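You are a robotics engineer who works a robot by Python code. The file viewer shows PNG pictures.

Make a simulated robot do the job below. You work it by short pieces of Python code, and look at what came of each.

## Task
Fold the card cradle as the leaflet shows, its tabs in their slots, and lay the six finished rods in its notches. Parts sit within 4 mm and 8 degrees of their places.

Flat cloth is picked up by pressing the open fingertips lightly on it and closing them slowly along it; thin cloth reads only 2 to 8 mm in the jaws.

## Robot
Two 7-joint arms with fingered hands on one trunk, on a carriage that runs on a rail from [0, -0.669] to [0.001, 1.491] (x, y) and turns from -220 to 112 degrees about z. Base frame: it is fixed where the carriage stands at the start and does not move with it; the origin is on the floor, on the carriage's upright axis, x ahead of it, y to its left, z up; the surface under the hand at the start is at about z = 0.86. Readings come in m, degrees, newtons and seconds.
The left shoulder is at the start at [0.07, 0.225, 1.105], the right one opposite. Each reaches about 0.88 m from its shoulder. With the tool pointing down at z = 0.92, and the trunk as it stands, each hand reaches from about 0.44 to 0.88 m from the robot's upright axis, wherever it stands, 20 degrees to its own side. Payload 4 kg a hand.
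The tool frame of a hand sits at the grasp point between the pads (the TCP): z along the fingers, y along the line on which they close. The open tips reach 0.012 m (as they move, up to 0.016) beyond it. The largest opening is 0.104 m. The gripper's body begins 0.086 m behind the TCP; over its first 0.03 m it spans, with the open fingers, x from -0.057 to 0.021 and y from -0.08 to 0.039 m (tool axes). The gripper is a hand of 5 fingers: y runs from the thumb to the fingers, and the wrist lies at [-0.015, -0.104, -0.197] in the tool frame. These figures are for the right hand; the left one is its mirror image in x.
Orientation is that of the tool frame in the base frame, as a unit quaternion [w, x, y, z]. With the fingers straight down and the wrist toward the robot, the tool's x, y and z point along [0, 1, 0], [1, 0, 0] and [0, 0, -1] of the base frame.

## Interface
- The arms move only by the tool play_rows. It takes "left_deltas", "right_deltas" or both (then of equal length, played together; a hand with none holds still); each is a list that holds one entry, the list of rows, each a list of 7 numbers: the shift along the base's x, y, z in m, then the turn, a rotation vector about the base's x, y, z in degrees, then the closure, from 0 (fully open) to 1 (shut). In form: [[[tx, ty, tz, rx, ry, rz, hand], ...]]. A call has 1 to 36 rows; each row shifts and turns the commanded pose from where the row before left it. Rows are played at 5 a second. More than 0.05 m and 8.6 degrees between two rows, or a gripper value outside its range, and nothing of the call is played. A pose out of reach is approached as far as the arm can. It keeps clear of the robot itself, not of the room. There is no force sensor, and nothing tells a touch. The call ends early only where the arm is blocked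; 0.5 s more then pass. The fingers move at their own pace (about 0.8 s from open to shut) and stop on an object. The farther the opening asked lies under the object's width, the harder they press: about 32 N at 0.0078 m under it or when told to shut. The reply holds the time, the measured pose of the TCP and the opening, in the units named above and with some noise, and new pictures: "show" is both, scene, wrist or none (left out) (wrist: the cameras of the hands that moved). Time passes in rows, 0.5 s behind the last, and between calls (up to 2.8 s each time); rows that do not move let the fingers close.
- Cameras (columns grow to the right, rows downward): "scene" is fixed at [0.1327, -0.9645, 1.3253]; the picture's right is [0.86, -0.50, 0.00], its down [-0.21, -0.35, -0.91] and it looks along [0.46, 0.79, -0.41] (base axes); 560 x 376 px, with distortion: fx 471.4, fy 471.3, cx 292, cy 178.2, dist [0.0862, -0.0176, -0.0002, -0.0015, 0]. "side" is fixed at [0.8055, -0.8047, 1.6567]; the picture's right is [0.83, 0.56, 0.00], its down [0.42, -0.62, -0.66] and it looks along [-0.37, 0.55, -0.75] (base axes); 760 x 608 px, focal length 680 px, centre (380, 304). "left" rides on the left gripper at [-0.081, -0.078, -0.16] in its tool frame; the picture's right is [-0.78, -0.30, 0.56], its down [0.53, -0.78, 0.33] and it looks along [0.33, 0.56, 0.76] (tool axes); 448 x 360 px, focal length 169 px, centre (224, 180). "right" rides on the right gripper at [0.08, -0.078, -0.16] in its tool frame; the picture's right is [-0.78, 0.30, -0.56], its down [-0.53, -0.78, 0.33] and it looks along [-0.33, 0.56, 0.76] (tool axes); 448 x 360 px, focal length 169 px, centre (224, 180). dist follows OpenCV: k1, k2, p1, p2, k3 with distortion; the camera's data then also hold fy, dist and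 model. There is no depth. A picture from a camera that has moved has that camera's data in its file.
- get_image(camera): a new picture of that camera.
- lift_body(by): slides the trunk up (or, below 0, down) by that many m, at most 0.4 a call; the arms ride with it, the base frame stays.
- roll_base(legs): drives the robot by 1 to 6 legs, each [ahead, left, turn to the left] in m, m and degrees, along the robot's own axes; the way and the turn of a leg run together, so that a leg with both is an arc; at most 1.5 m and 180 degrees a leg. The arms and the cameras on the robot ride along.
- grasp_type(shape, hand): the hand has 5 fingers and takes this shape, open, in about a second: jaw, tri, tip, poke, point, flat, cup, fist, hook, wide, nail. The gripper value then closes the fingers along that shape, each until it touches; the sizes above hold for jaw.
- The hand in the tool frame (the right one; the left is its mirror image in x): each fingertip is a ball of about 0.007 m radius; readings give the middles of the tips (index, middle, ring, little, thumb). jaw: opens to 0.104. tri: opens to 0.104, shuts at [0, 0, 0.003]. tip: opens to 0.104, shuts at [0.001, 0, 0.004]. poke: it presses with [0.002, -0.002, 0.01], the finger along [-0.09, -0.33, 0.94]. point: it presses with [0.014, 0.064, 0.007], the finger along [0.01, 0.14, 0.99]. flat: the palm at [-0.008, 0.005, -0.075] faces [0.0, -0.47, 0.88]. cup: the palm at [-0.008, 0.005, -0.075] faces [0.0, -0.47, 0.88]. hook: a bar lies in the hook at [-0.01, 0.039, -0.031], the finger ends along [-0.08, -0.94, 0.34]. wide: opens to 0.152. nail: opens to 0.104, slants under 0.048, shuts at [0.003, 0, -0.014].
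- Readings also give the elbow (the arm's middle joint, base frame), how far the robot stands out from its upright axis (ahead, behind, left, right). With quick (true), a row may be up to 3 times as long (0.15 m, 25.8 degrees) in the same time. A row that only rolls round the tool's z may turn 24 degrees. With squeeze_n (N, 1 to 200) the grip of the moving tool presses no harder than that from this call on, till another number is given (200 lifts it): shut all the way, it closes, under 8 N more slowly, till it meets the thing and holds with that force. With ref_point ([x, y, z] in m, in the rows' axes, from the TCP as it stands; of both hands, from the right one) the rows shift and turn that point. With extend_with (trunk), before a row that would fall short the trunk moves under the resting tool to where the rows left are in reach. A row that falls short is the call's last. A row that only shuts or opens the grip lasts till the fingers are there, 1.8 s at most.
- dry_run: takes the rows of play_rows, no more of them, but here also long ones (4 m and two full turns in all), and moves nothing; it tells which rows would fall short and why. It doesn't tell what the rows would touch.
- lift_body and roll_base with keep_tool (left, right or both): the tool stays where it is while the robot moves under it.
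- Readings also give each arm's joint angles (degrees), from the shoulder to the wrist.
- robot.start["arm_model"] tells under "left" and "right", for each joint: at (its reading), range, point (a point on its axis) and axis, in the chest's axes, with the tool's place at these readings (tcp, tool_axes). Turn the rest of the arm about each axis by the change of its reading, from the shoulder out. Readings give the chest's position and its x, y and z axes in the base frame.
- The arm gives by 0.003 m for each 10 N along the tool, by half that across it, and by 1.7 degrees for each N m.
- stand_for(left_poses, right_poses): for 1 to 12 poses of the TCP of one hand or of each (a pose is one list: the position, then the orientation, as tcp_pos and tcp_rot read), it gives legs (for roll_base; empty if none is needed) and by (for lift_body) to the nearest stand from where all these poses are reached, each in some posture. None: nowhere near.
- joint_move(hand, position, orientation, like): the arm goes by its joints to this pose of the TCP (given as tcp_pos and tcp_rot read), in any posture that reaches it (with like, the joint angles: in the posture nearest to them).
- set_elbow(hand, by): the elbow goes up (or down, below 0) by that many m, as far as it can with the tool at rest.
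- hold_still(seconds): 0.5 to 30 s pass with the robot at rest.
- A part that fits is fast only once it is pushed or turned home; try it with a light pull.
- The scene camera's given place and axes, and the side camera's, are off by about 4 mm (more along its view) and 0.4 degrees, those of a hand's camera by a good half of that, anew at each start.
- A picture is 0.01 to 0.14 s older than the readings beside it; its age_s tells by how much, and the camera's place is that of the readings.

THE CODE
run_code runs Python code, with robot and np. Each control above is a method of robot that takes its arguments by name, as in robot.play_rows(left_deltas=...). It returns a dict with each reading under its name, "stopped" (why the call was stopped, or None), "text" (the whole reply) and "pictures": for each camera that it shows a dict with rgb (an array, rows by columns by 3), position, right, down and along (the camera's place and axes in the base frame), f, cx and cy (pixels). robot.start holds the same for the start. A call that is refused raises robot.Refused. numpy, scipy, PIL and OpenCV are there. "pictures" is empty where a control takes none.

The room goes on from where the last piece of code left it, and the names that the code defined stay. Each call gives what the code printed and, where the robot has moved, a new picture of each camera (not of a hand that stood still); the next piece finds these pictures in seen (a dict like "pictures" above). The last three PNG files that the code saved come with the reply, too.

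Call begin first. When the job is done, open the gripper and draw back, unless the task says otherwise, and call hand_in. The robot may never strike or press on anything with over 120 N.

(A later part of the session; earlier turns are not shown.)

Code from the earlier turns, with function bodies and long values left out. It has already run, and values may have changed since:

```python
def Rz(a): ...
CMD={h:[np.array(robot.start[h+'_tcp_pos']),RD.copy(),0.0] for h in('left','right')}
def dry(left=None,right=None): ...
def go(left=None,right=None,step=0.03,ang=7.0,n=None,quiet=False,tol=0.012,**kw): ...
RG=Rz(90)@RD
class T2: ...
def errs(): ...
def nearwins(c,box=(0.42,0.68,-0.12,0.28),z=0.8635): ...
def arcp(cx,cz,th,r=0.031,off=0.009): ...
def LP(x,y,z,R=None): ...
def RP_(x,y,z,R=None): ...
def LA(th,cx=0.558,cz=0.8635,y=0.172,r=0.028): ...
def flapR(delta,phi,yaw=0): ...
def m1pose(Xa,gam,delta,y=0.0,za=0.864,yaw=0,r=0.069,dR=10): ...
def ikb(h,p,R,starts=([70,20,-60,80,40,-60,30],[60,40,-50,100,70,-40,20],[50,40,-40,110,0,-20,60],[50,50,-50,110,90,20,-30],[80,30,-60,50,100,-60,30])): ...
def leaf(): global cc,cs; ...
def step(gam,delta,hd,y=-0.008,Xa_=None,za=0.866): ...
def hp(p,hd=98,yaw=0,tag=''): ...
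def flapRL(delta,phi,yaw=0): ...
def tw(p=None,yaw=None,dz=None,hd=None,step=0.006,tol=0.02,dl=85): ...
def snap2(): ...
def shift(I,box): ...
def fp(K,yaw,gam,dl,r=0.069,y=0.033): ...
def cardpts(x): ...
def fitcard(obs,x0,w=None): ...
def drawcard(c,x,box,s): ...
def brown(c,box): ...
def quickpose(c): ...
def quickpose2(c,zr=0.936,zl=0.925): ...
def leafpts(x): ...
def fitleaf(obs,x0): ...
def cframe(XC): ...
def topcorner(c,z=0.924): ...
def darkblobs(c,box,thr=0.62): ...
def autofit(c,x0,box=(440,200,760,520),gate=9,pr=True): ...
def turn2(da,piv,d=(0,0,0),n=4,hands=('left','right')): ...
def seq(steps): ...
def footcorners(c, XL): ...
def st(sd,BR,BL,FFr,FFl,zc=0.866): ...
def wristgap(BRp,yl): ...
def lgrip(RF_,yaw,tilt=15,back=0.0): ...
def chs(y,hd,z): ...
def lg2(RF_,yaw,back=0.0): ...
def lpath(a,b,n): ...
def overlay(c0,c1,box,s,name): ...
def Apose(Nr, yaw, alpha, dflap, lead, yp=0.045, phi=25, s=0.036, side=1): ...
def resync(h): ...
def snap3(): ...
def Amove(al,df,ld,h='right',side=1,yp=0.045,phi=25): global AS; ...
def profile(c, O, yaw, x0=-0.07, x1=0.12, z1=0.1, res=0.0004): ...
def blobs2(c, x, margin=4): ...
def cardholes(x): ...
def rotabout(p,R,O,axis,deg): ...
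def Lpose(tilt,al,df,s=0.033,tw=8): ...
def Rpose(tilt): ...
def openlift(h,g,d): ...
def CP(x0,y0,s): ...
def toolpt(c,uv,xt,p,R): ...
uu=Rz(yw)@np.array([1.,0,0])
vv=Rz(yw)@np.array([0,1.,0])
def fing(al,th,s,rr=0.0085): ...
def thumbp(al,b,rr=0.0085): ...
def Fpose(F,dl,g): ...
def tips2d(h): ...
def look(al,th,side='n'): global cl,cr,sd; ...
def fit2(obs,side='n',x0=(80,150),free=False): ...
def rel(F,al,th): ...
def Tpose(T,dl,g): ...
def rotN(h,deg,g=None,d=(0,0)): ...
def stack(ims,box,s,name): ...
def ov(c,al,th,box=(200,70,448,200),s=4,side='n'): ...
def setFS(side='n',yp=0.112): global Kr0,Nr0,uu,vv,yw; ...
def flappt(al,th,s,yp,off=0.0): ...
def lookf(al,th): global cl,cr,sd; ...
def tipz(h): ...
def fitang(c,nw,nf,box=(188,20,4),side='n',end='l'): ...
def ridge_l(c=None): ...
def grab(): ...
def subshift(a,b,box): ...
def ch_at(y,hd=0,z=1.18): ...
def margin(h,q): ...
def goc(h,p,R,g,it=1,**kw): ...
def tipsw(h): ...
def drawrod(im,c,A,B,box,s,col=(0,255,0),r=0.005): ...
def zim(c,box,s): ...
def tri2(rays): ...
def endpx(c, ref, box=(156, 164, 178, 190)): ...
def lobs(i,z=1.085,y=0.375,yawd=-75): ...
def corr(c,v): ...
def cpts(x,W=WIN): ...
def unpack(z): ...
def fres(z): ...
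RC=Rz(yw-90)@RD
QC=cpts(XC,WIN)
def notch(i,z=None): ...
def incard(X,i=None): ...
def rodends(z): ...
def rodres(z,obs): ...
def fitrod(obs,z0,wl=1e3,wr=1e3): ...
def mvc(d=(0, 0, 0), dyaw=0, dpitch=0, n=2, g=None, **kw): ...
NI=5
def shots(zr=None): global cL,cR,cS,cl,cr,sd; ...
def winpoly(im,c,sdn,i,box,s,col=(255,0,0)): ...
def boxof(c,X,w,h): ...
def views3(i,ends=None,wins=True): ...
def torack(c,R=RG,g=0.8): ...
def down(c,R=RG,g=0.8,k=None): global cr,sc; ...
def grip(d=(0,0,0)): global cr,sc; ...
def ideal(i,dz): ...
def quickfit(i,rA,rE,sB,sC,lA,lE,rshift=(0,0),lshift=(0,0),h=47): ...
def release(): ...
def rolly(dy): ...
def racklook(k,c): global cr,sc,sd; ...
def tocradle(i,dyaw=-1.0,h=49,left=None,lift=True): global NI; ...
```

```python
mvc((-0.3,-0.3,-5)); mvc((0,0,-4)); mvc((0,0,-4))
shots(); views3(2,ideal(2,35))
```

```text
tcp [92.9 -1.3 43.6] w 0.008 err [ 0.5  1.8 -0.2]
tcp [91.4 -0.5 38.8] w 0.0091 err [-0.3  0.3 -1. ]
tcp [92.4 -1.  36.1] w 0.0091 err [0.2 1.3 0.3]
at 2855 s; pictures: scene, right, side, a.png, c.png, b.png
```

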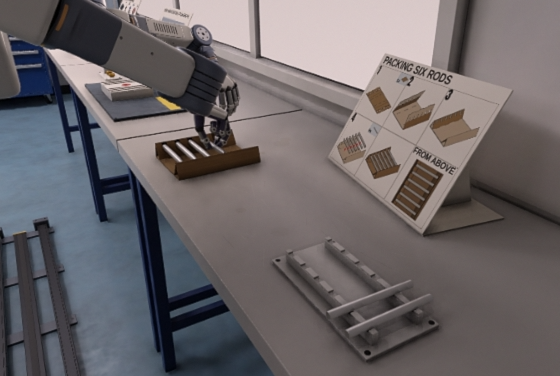

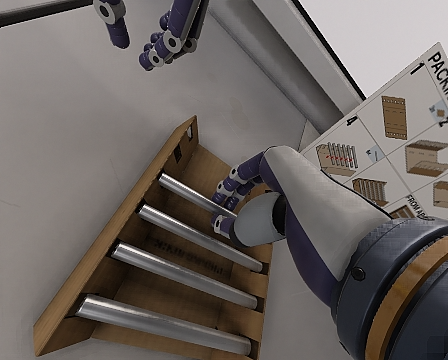

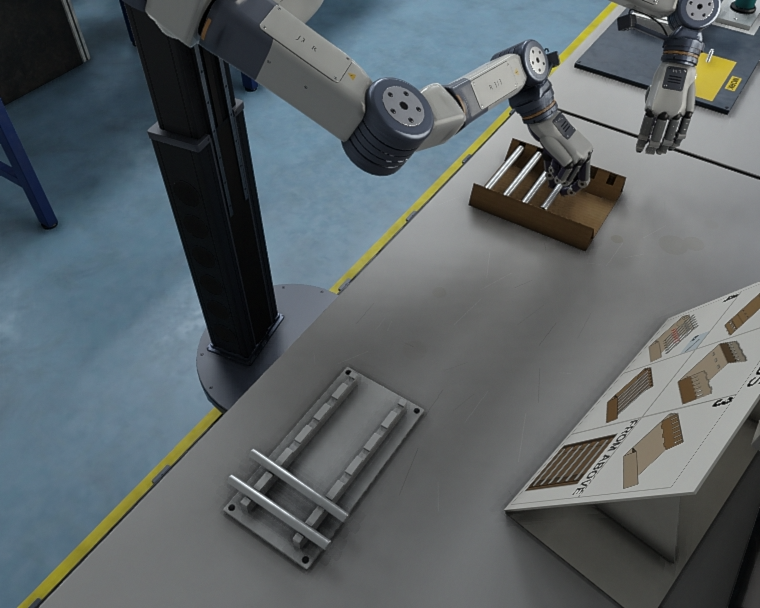

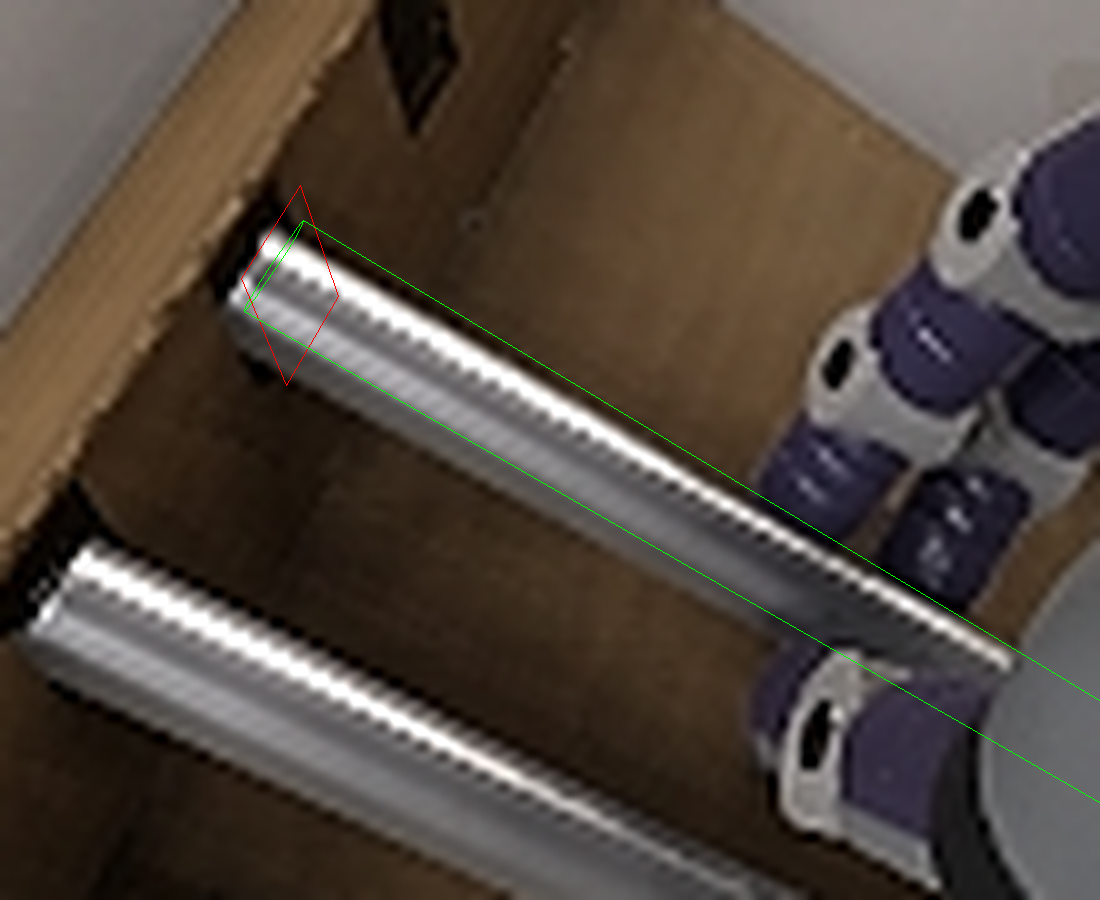

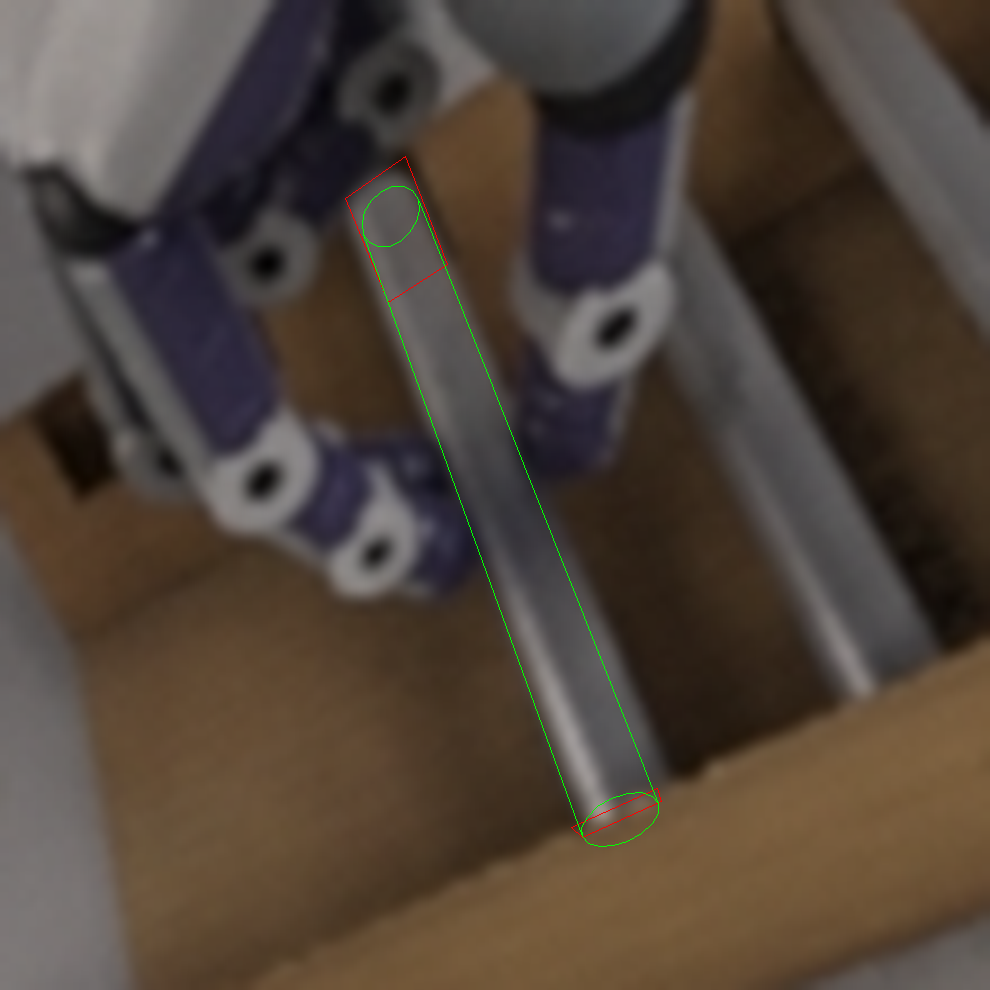

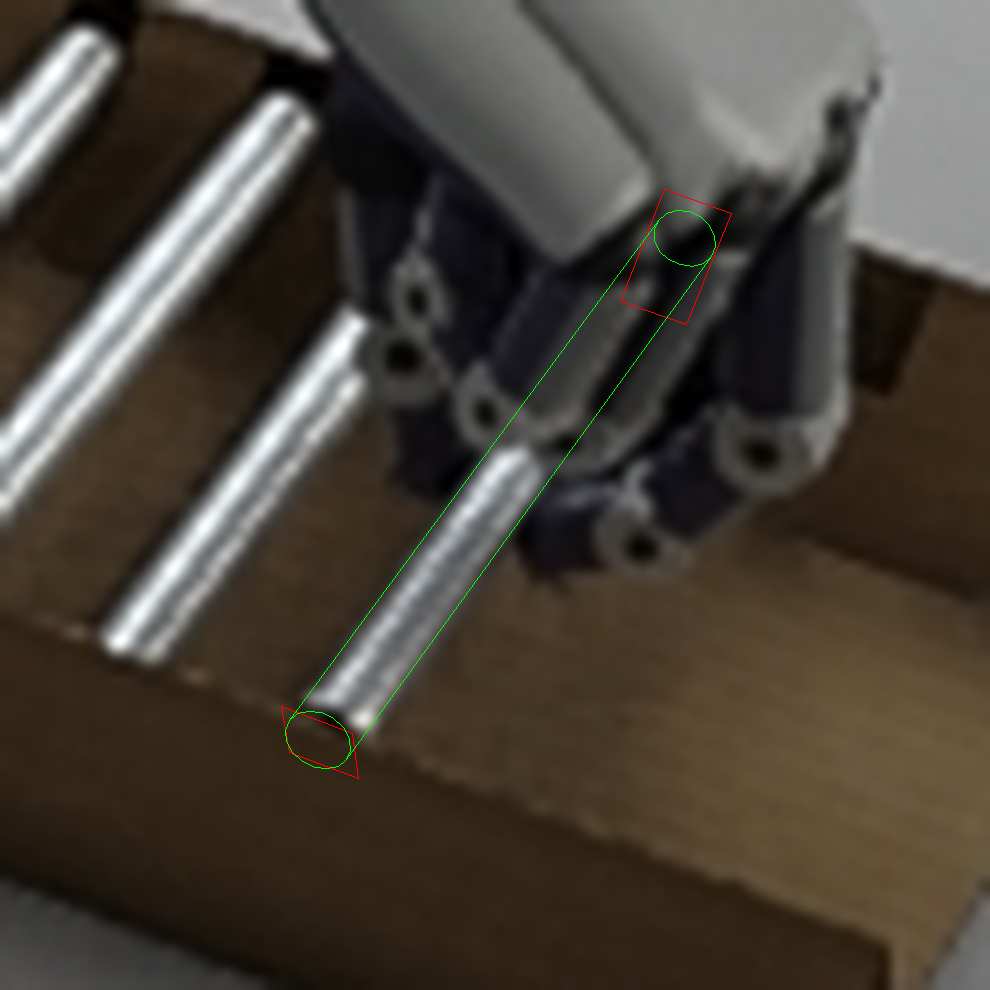

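```python
mvc((-0.7,-0.3,-2.5)); mvc((0,0,-2.5))
release()
shots(); views3(2,ideal(2,30.5))
```

```text
tcp [92.1 -0.7 34. ] w 0.0091 err [-0.4  1.7  0.7]
tcp [92.3 -0.5 31.5] w 0.0092 err [-0.6  1.9  0.7]
tcp [92.2 -0.5 31.7] w 0.0201 err [-0.6  1.8  0.9]
tcp [92.2 -0.5 31.7] w 0.0204 err [-0.6  1.8  0.9]
[[0.0098, 0.0161, 0.0049], [-0.0087, 0.017, 0.0028], [0.0002, -0.0171, 0.0024]]
tcp [90.  -1.1 46.6] w 0.0204 err [ 0.1 -0.4  0.8]
tcp [92.1 -1.1 80.4] w 0.0204 err [-0.   1.7 -0.4]
at 2861 s; pictures: scene, right, side, a.png, c.png, b.png
```

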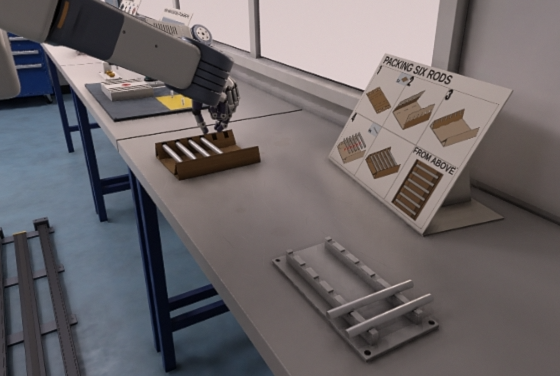

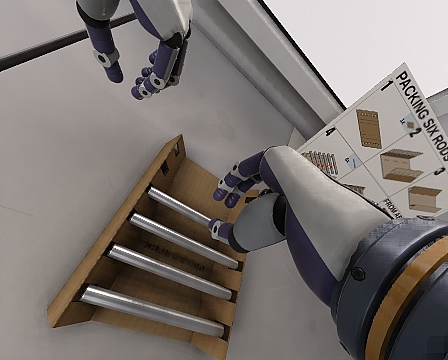

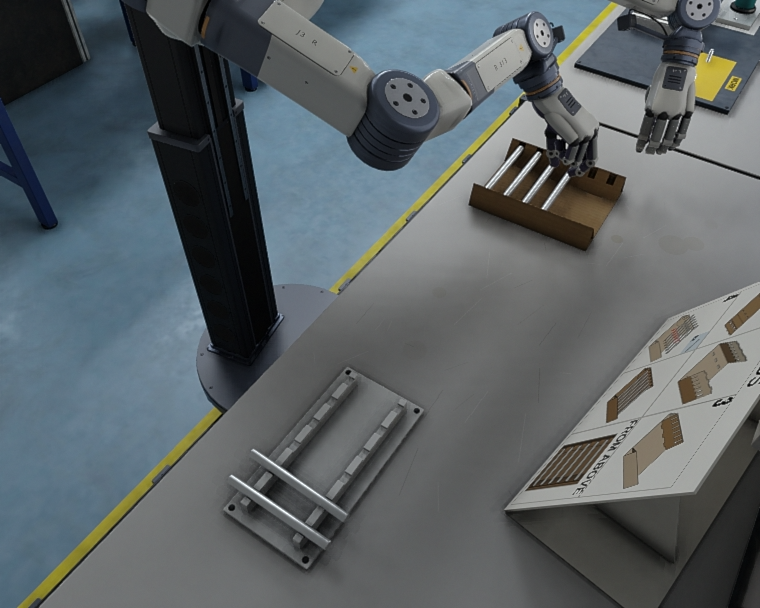

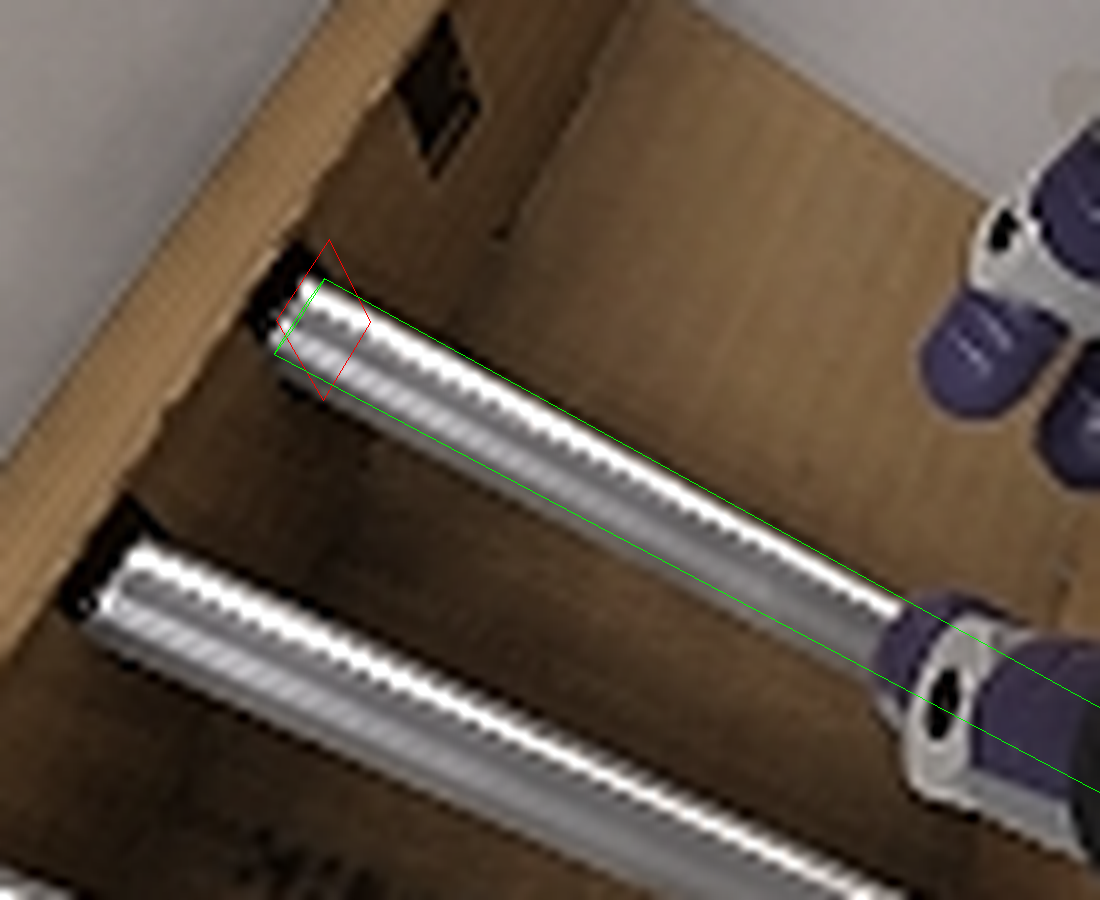

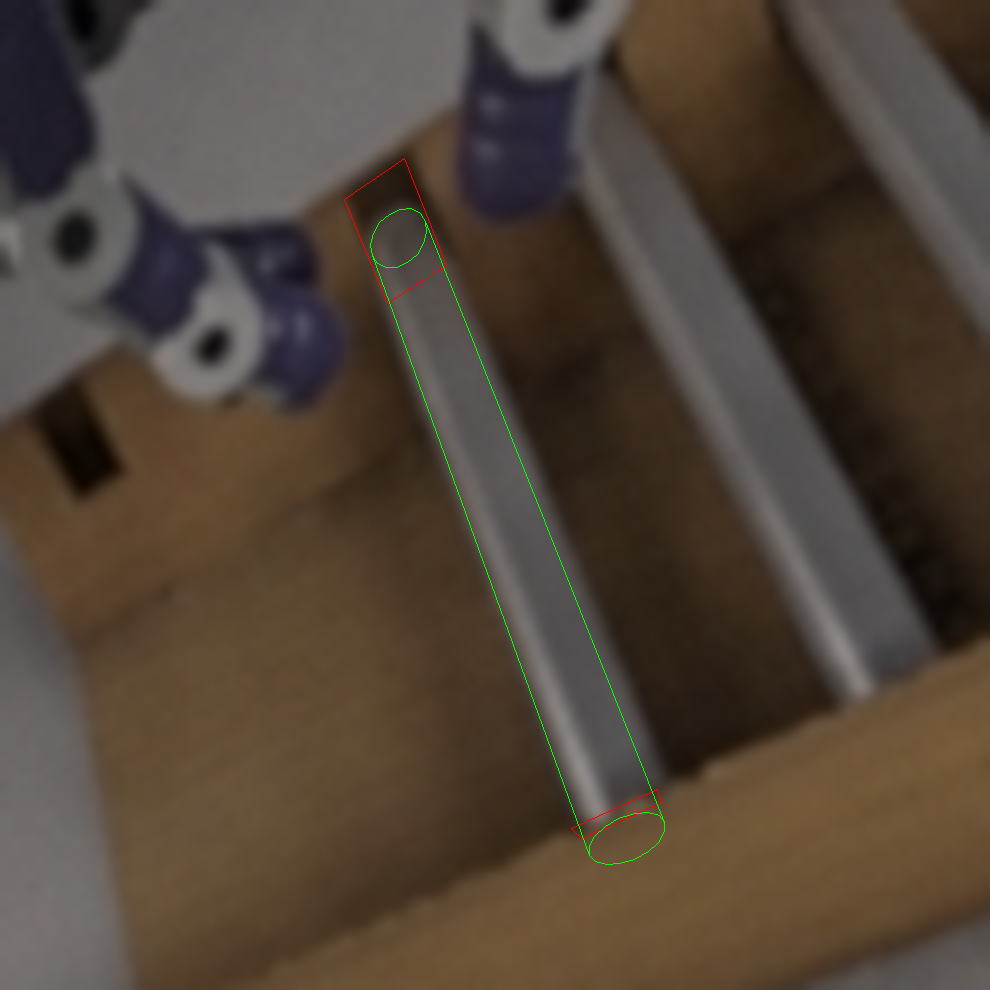

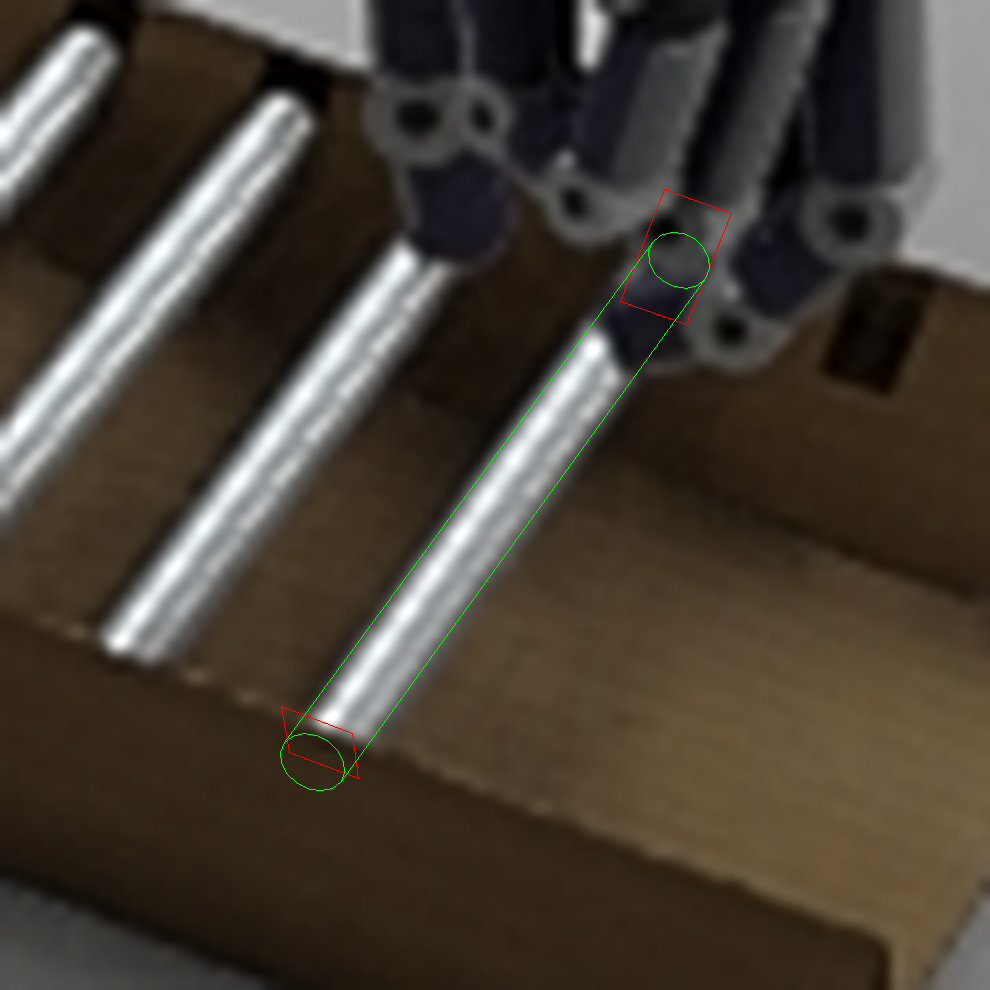

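```python
R5_=Rz(-1.0)@RG; C5=(0.5085,-0.5422,0.8876)
r=dry(right=[((0.53,-0.08,0.96),RC,0.8),((C5[0],C5[1],0.955),R5_,0.8),(C5,R5_,0.8),((0.51,-0.584,0.889),RG,0.8)])
if 'every row is in reach' in r['text']:
    torack(C5,R5_); down(C5,R5_,k=5)
```

```text
every row is in reach
right fingertips at the last pose, as now bent (base frame): [[0.5, -0.566, 0.885], [0.518, -0.565, 0.886], [0.534, -0.59, 0.945], [0.546, -0.591, 0.951], [0.509, -0.599, 0.886]]
at [ 0.5067 -0.5419  0.9127] err [-1.8  0.3 -0.9] rot err [ 0.1 -0.2  0.1] w 0.022
at [ 0.5086 -0.543   0.8902] err [ 0.1 -0.8 -0.2] rot err [ 0.1 -0.2  0.1] w 0.022
[[ 0.5001 -0.5259  0.8858]
 [ 0.5173 -0.5264  0.8863]
 [ 0.5083 -0.5607  0.8874]]
at 2870 s; pictures: scene, right, side, a.png, c.png
```

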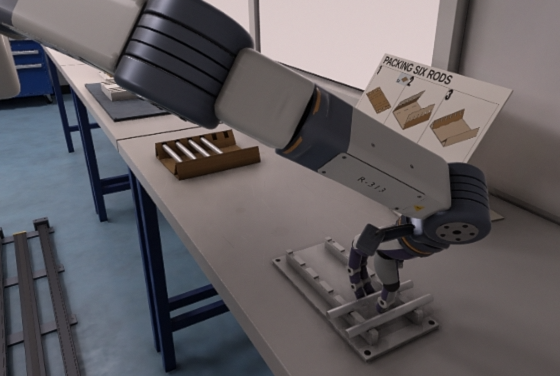

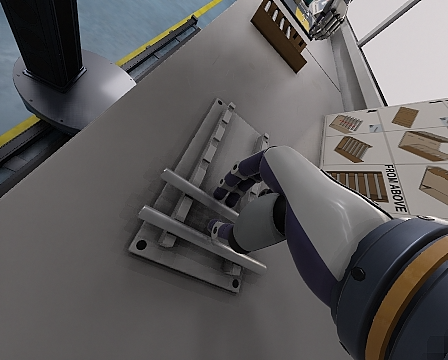

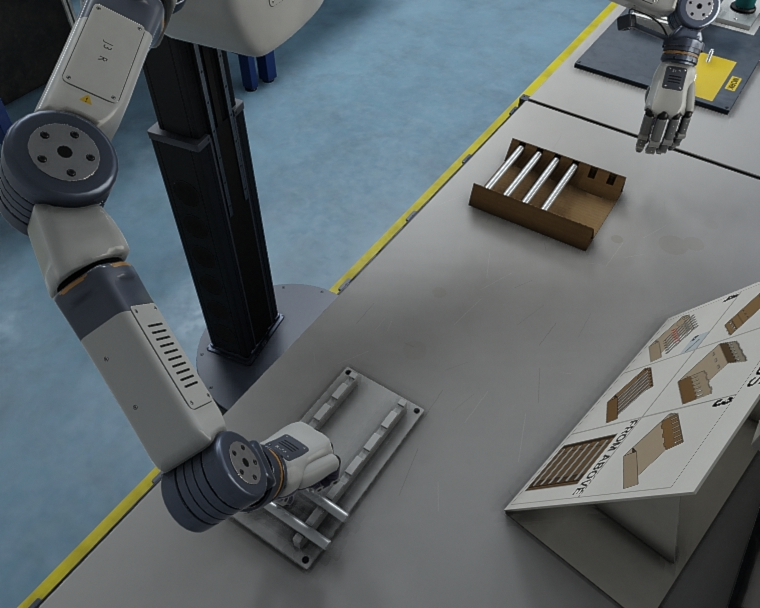

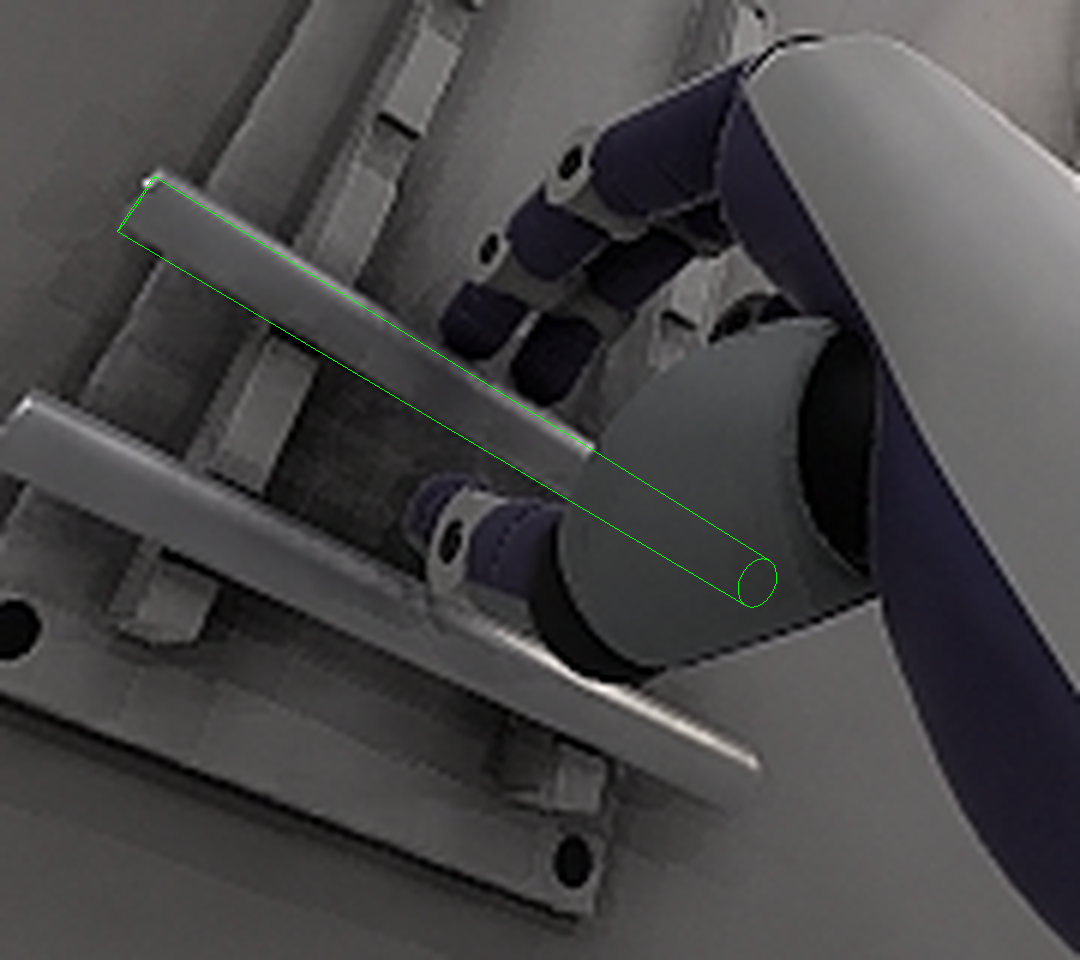

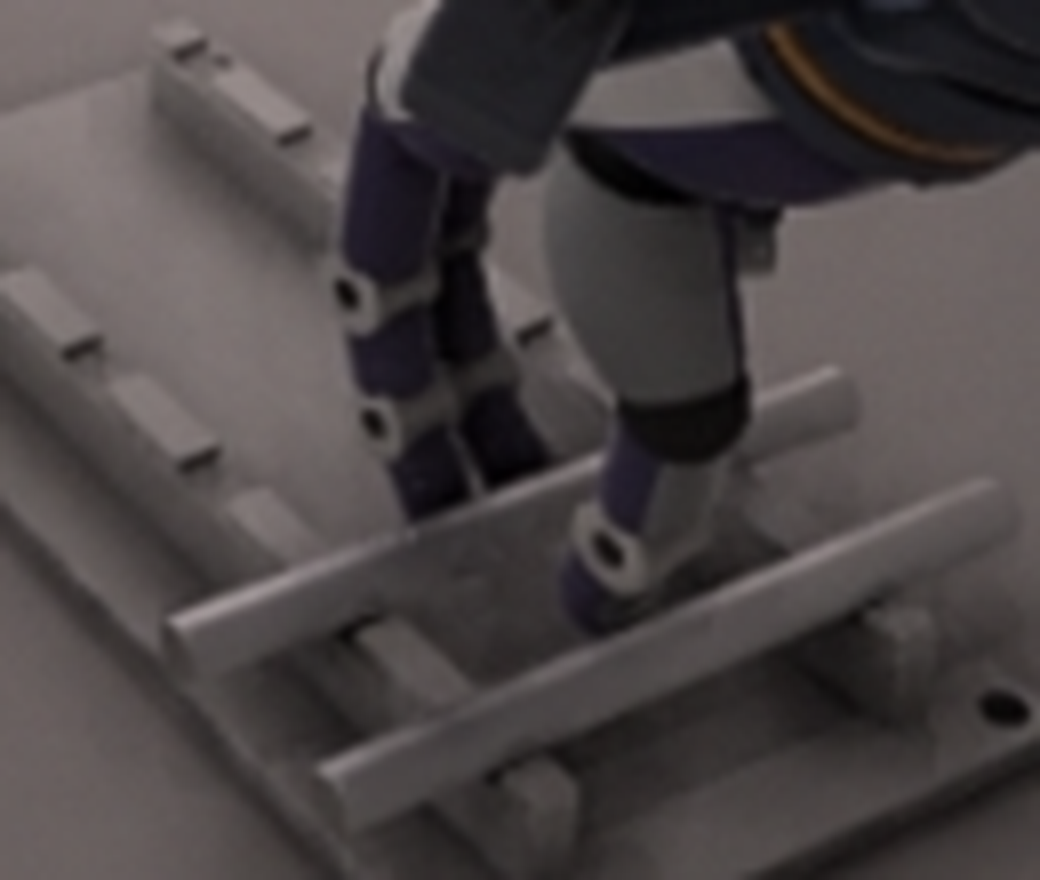

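```python
grip((0,0.0007,0))
```

```text
0.0084 [[0.0078, 0.0115, 0.0039], [-0.0086, 0.0122, 0.0038], [-0.0002, -0.0111, 0.0025]] [array([-0.6, -0.3, -0.1]), array([0.2, 1.2, 1.3])]
0.0078 [[0.0078, 0.0115, 0.0039], [-0.0086, 0.0122, 0.0038], [-0.0002, -0.0111, 0.0025]] [array([-0.4, -0.4, -0.2]), array([1.3, 2.4, 1.2])]
at 2874 s; pictures: scene, right, side, a.png, c.png
```

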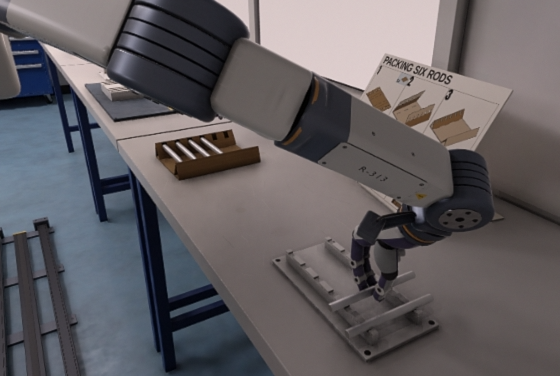

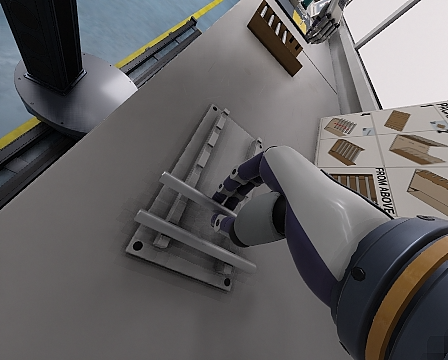

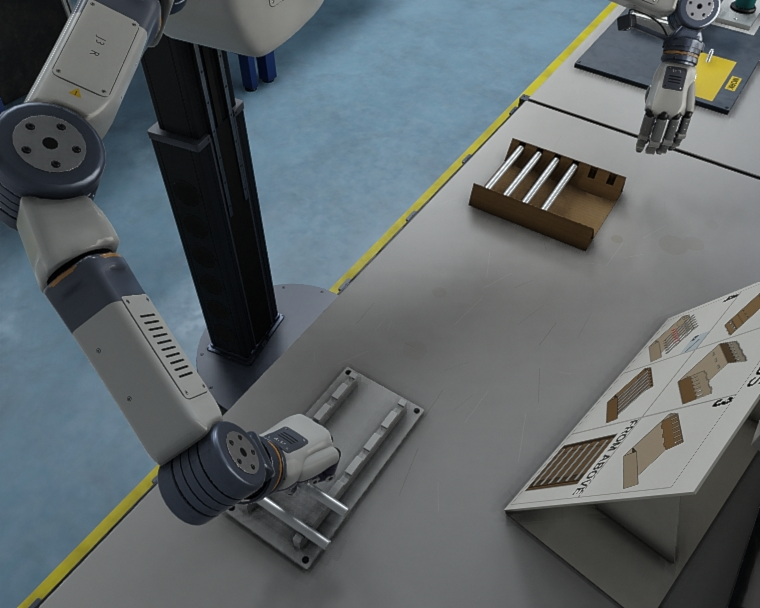

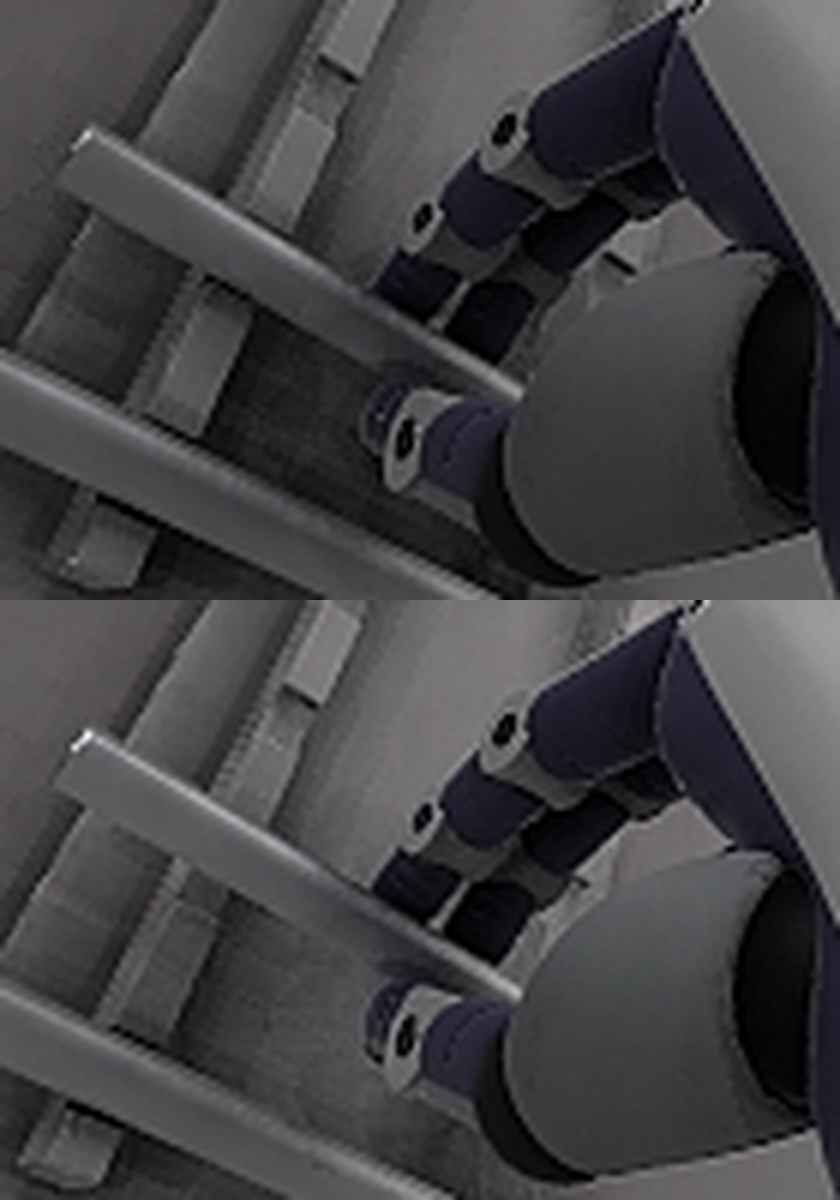

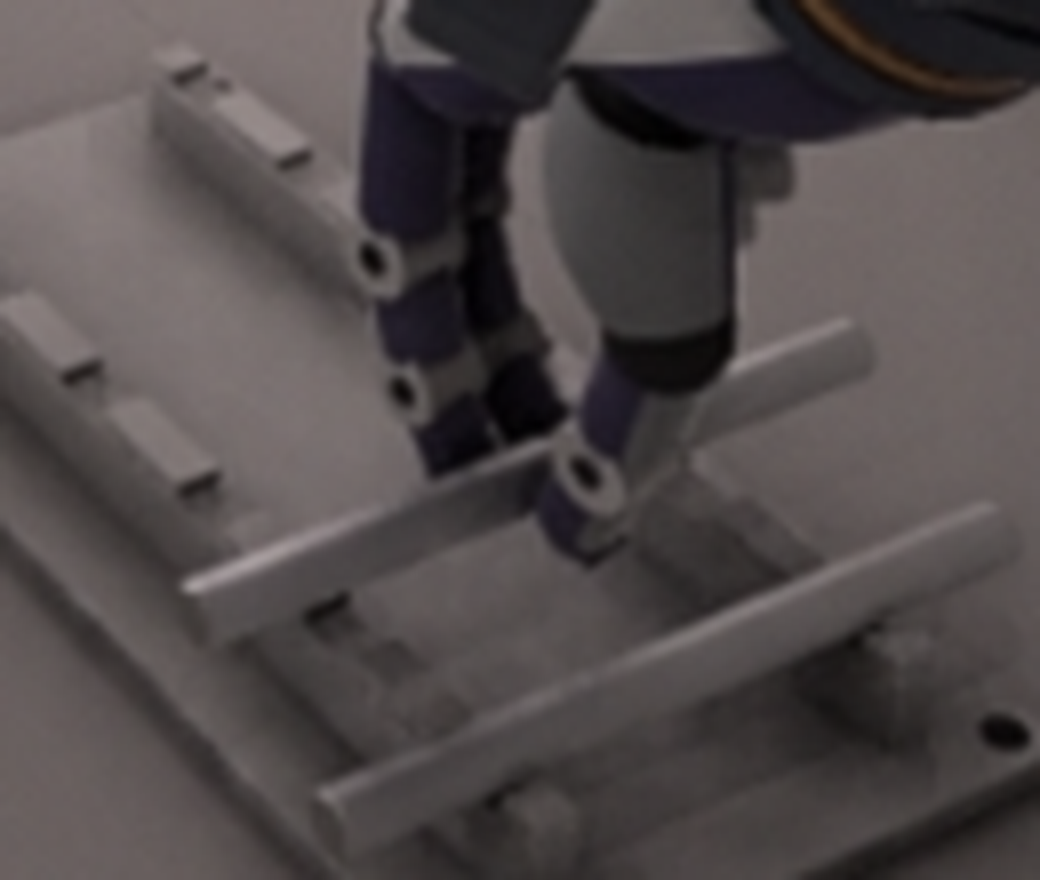

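```python
tocradle(1,dyaw=-1.2)
```

```text
at [0.5746 0.1562 0.942 ] err [ 0.3 -0.1 -1. ] rot err [-0.1 -0.4  0.3] w 0.0079
at [0.5747 0.1585 0.9121] err [-0.6  1.2  0.1] rot err [-0.1 -0.4  0.3] w 0.0089
at 2886 s; pictures: scene, right, side, a.png, c.png, b.png
```

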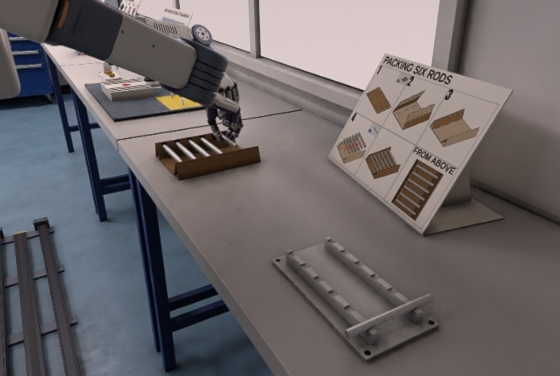

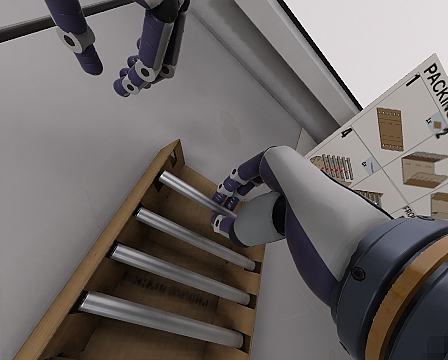

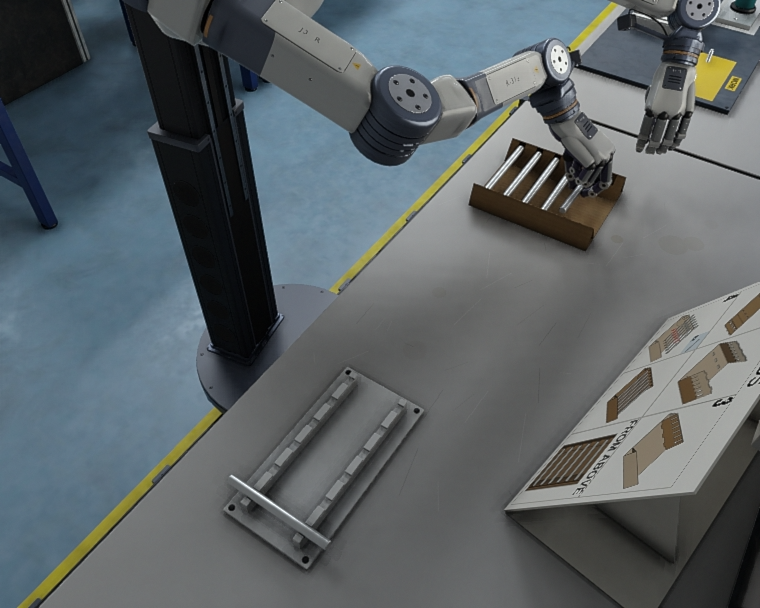

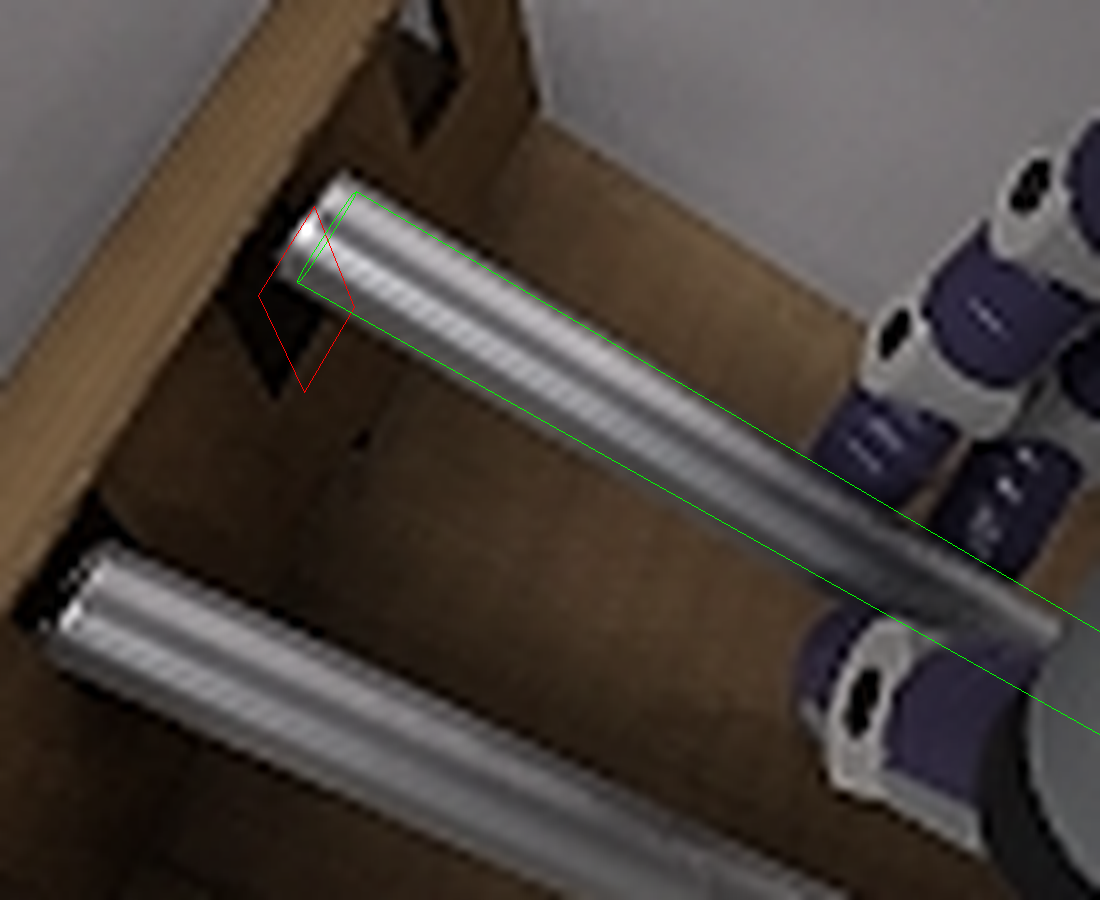

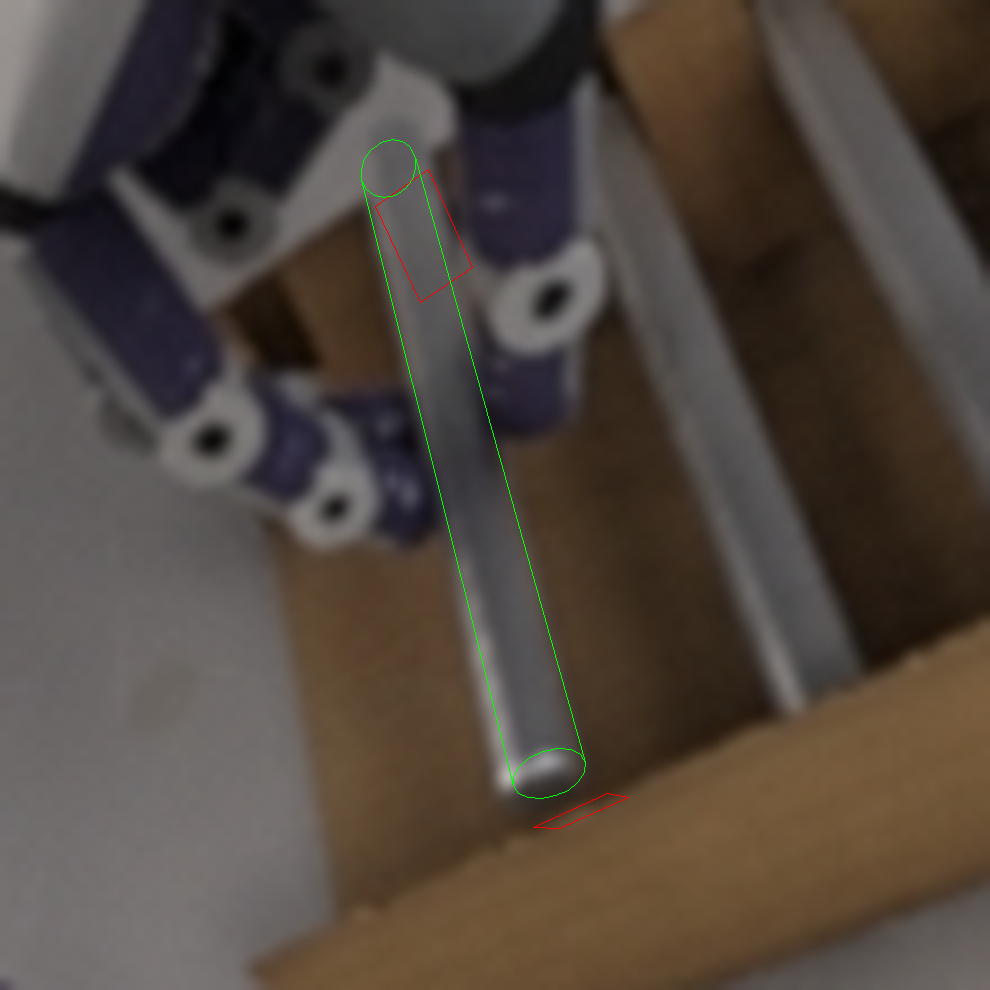

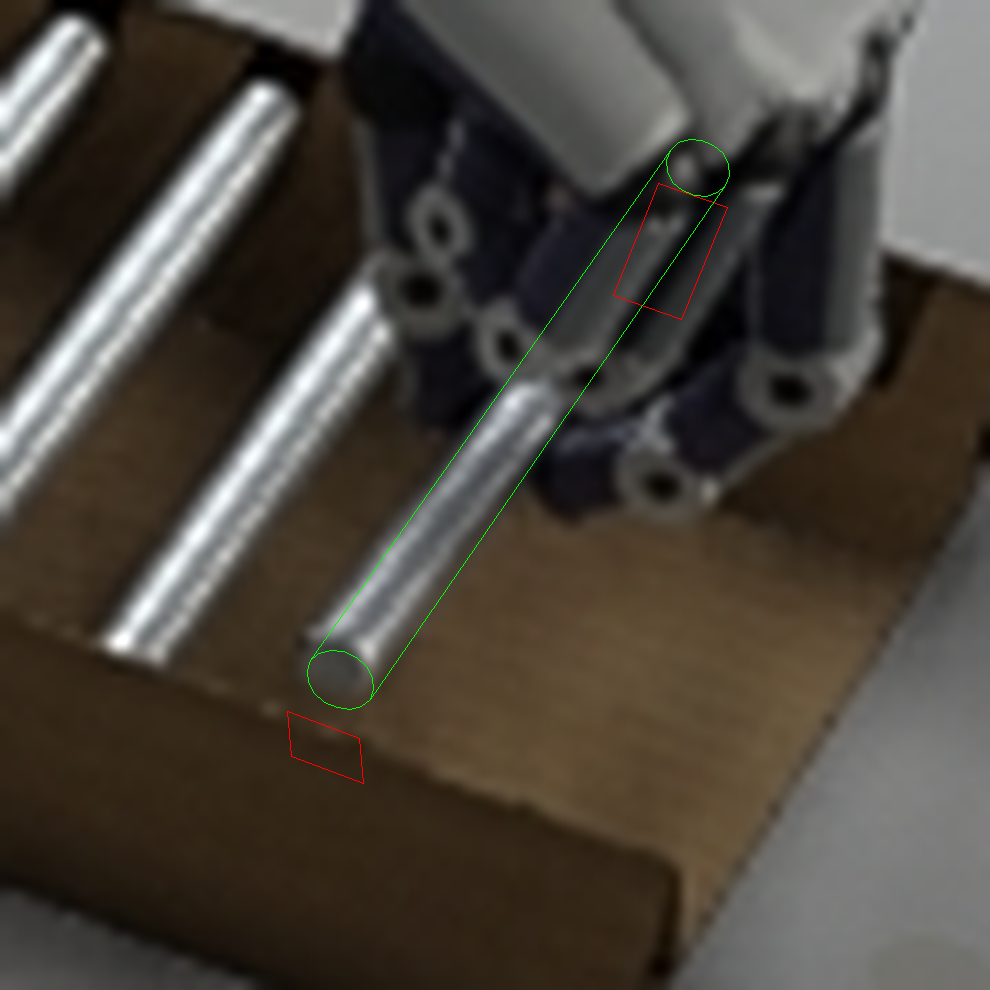

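```python
zr=quickfit(1,(305,220),[(360,180),(815,468),(1060,622),(310,300),(815,600)],(334,668),(530,410),(535,775),[(366,205),(436,160),(400,370),(478,340),(455,580),(535,550)],rshift=(-28,6),lshift=(0,0))
```

```text
rod [0.5741 0.1573 0.9119] [90.2  0.6] [0.1491 0.0065] res [-0.1  0.1 -0.1 -0.2 -0.1 -0.2 -0.3 -0.1  0.1 -0.4  0.1 -0.   0.3  0.4
  0.4  0.2 -0.6  0.6]
far [166.1  -1.4  49.7] near [17.   1.8 48.1] tcp [92.7 -0.5 49.1]
suggest du -1.2 dv -0.2 dyaw 1.2 dpitch -0.6
at 2886 s; pictures: none, as the robot has not moved
```

```python
mvc((-1.2,-0.2,-5),dyaw=1.2,dpitch=-0.5,n=3); mvc((0,0,-4)); mvc((0,0,-4))
shots(); views3(1,ideal(1,35))
```

```text
tcp [92.  -0.2 43.5] w 0.0085 err [-0.8  1.4  1.4]
tcp [90.9  0.2 38.4] w 0.0085 err [-1.2  0.3  0.3]
tcp [91.5  0.4 35.7] w 0.0085 err [-1.4  0.8  1.6]
at 2888 s; pictures: scene, right, side, a.png, c.png, b.png
```

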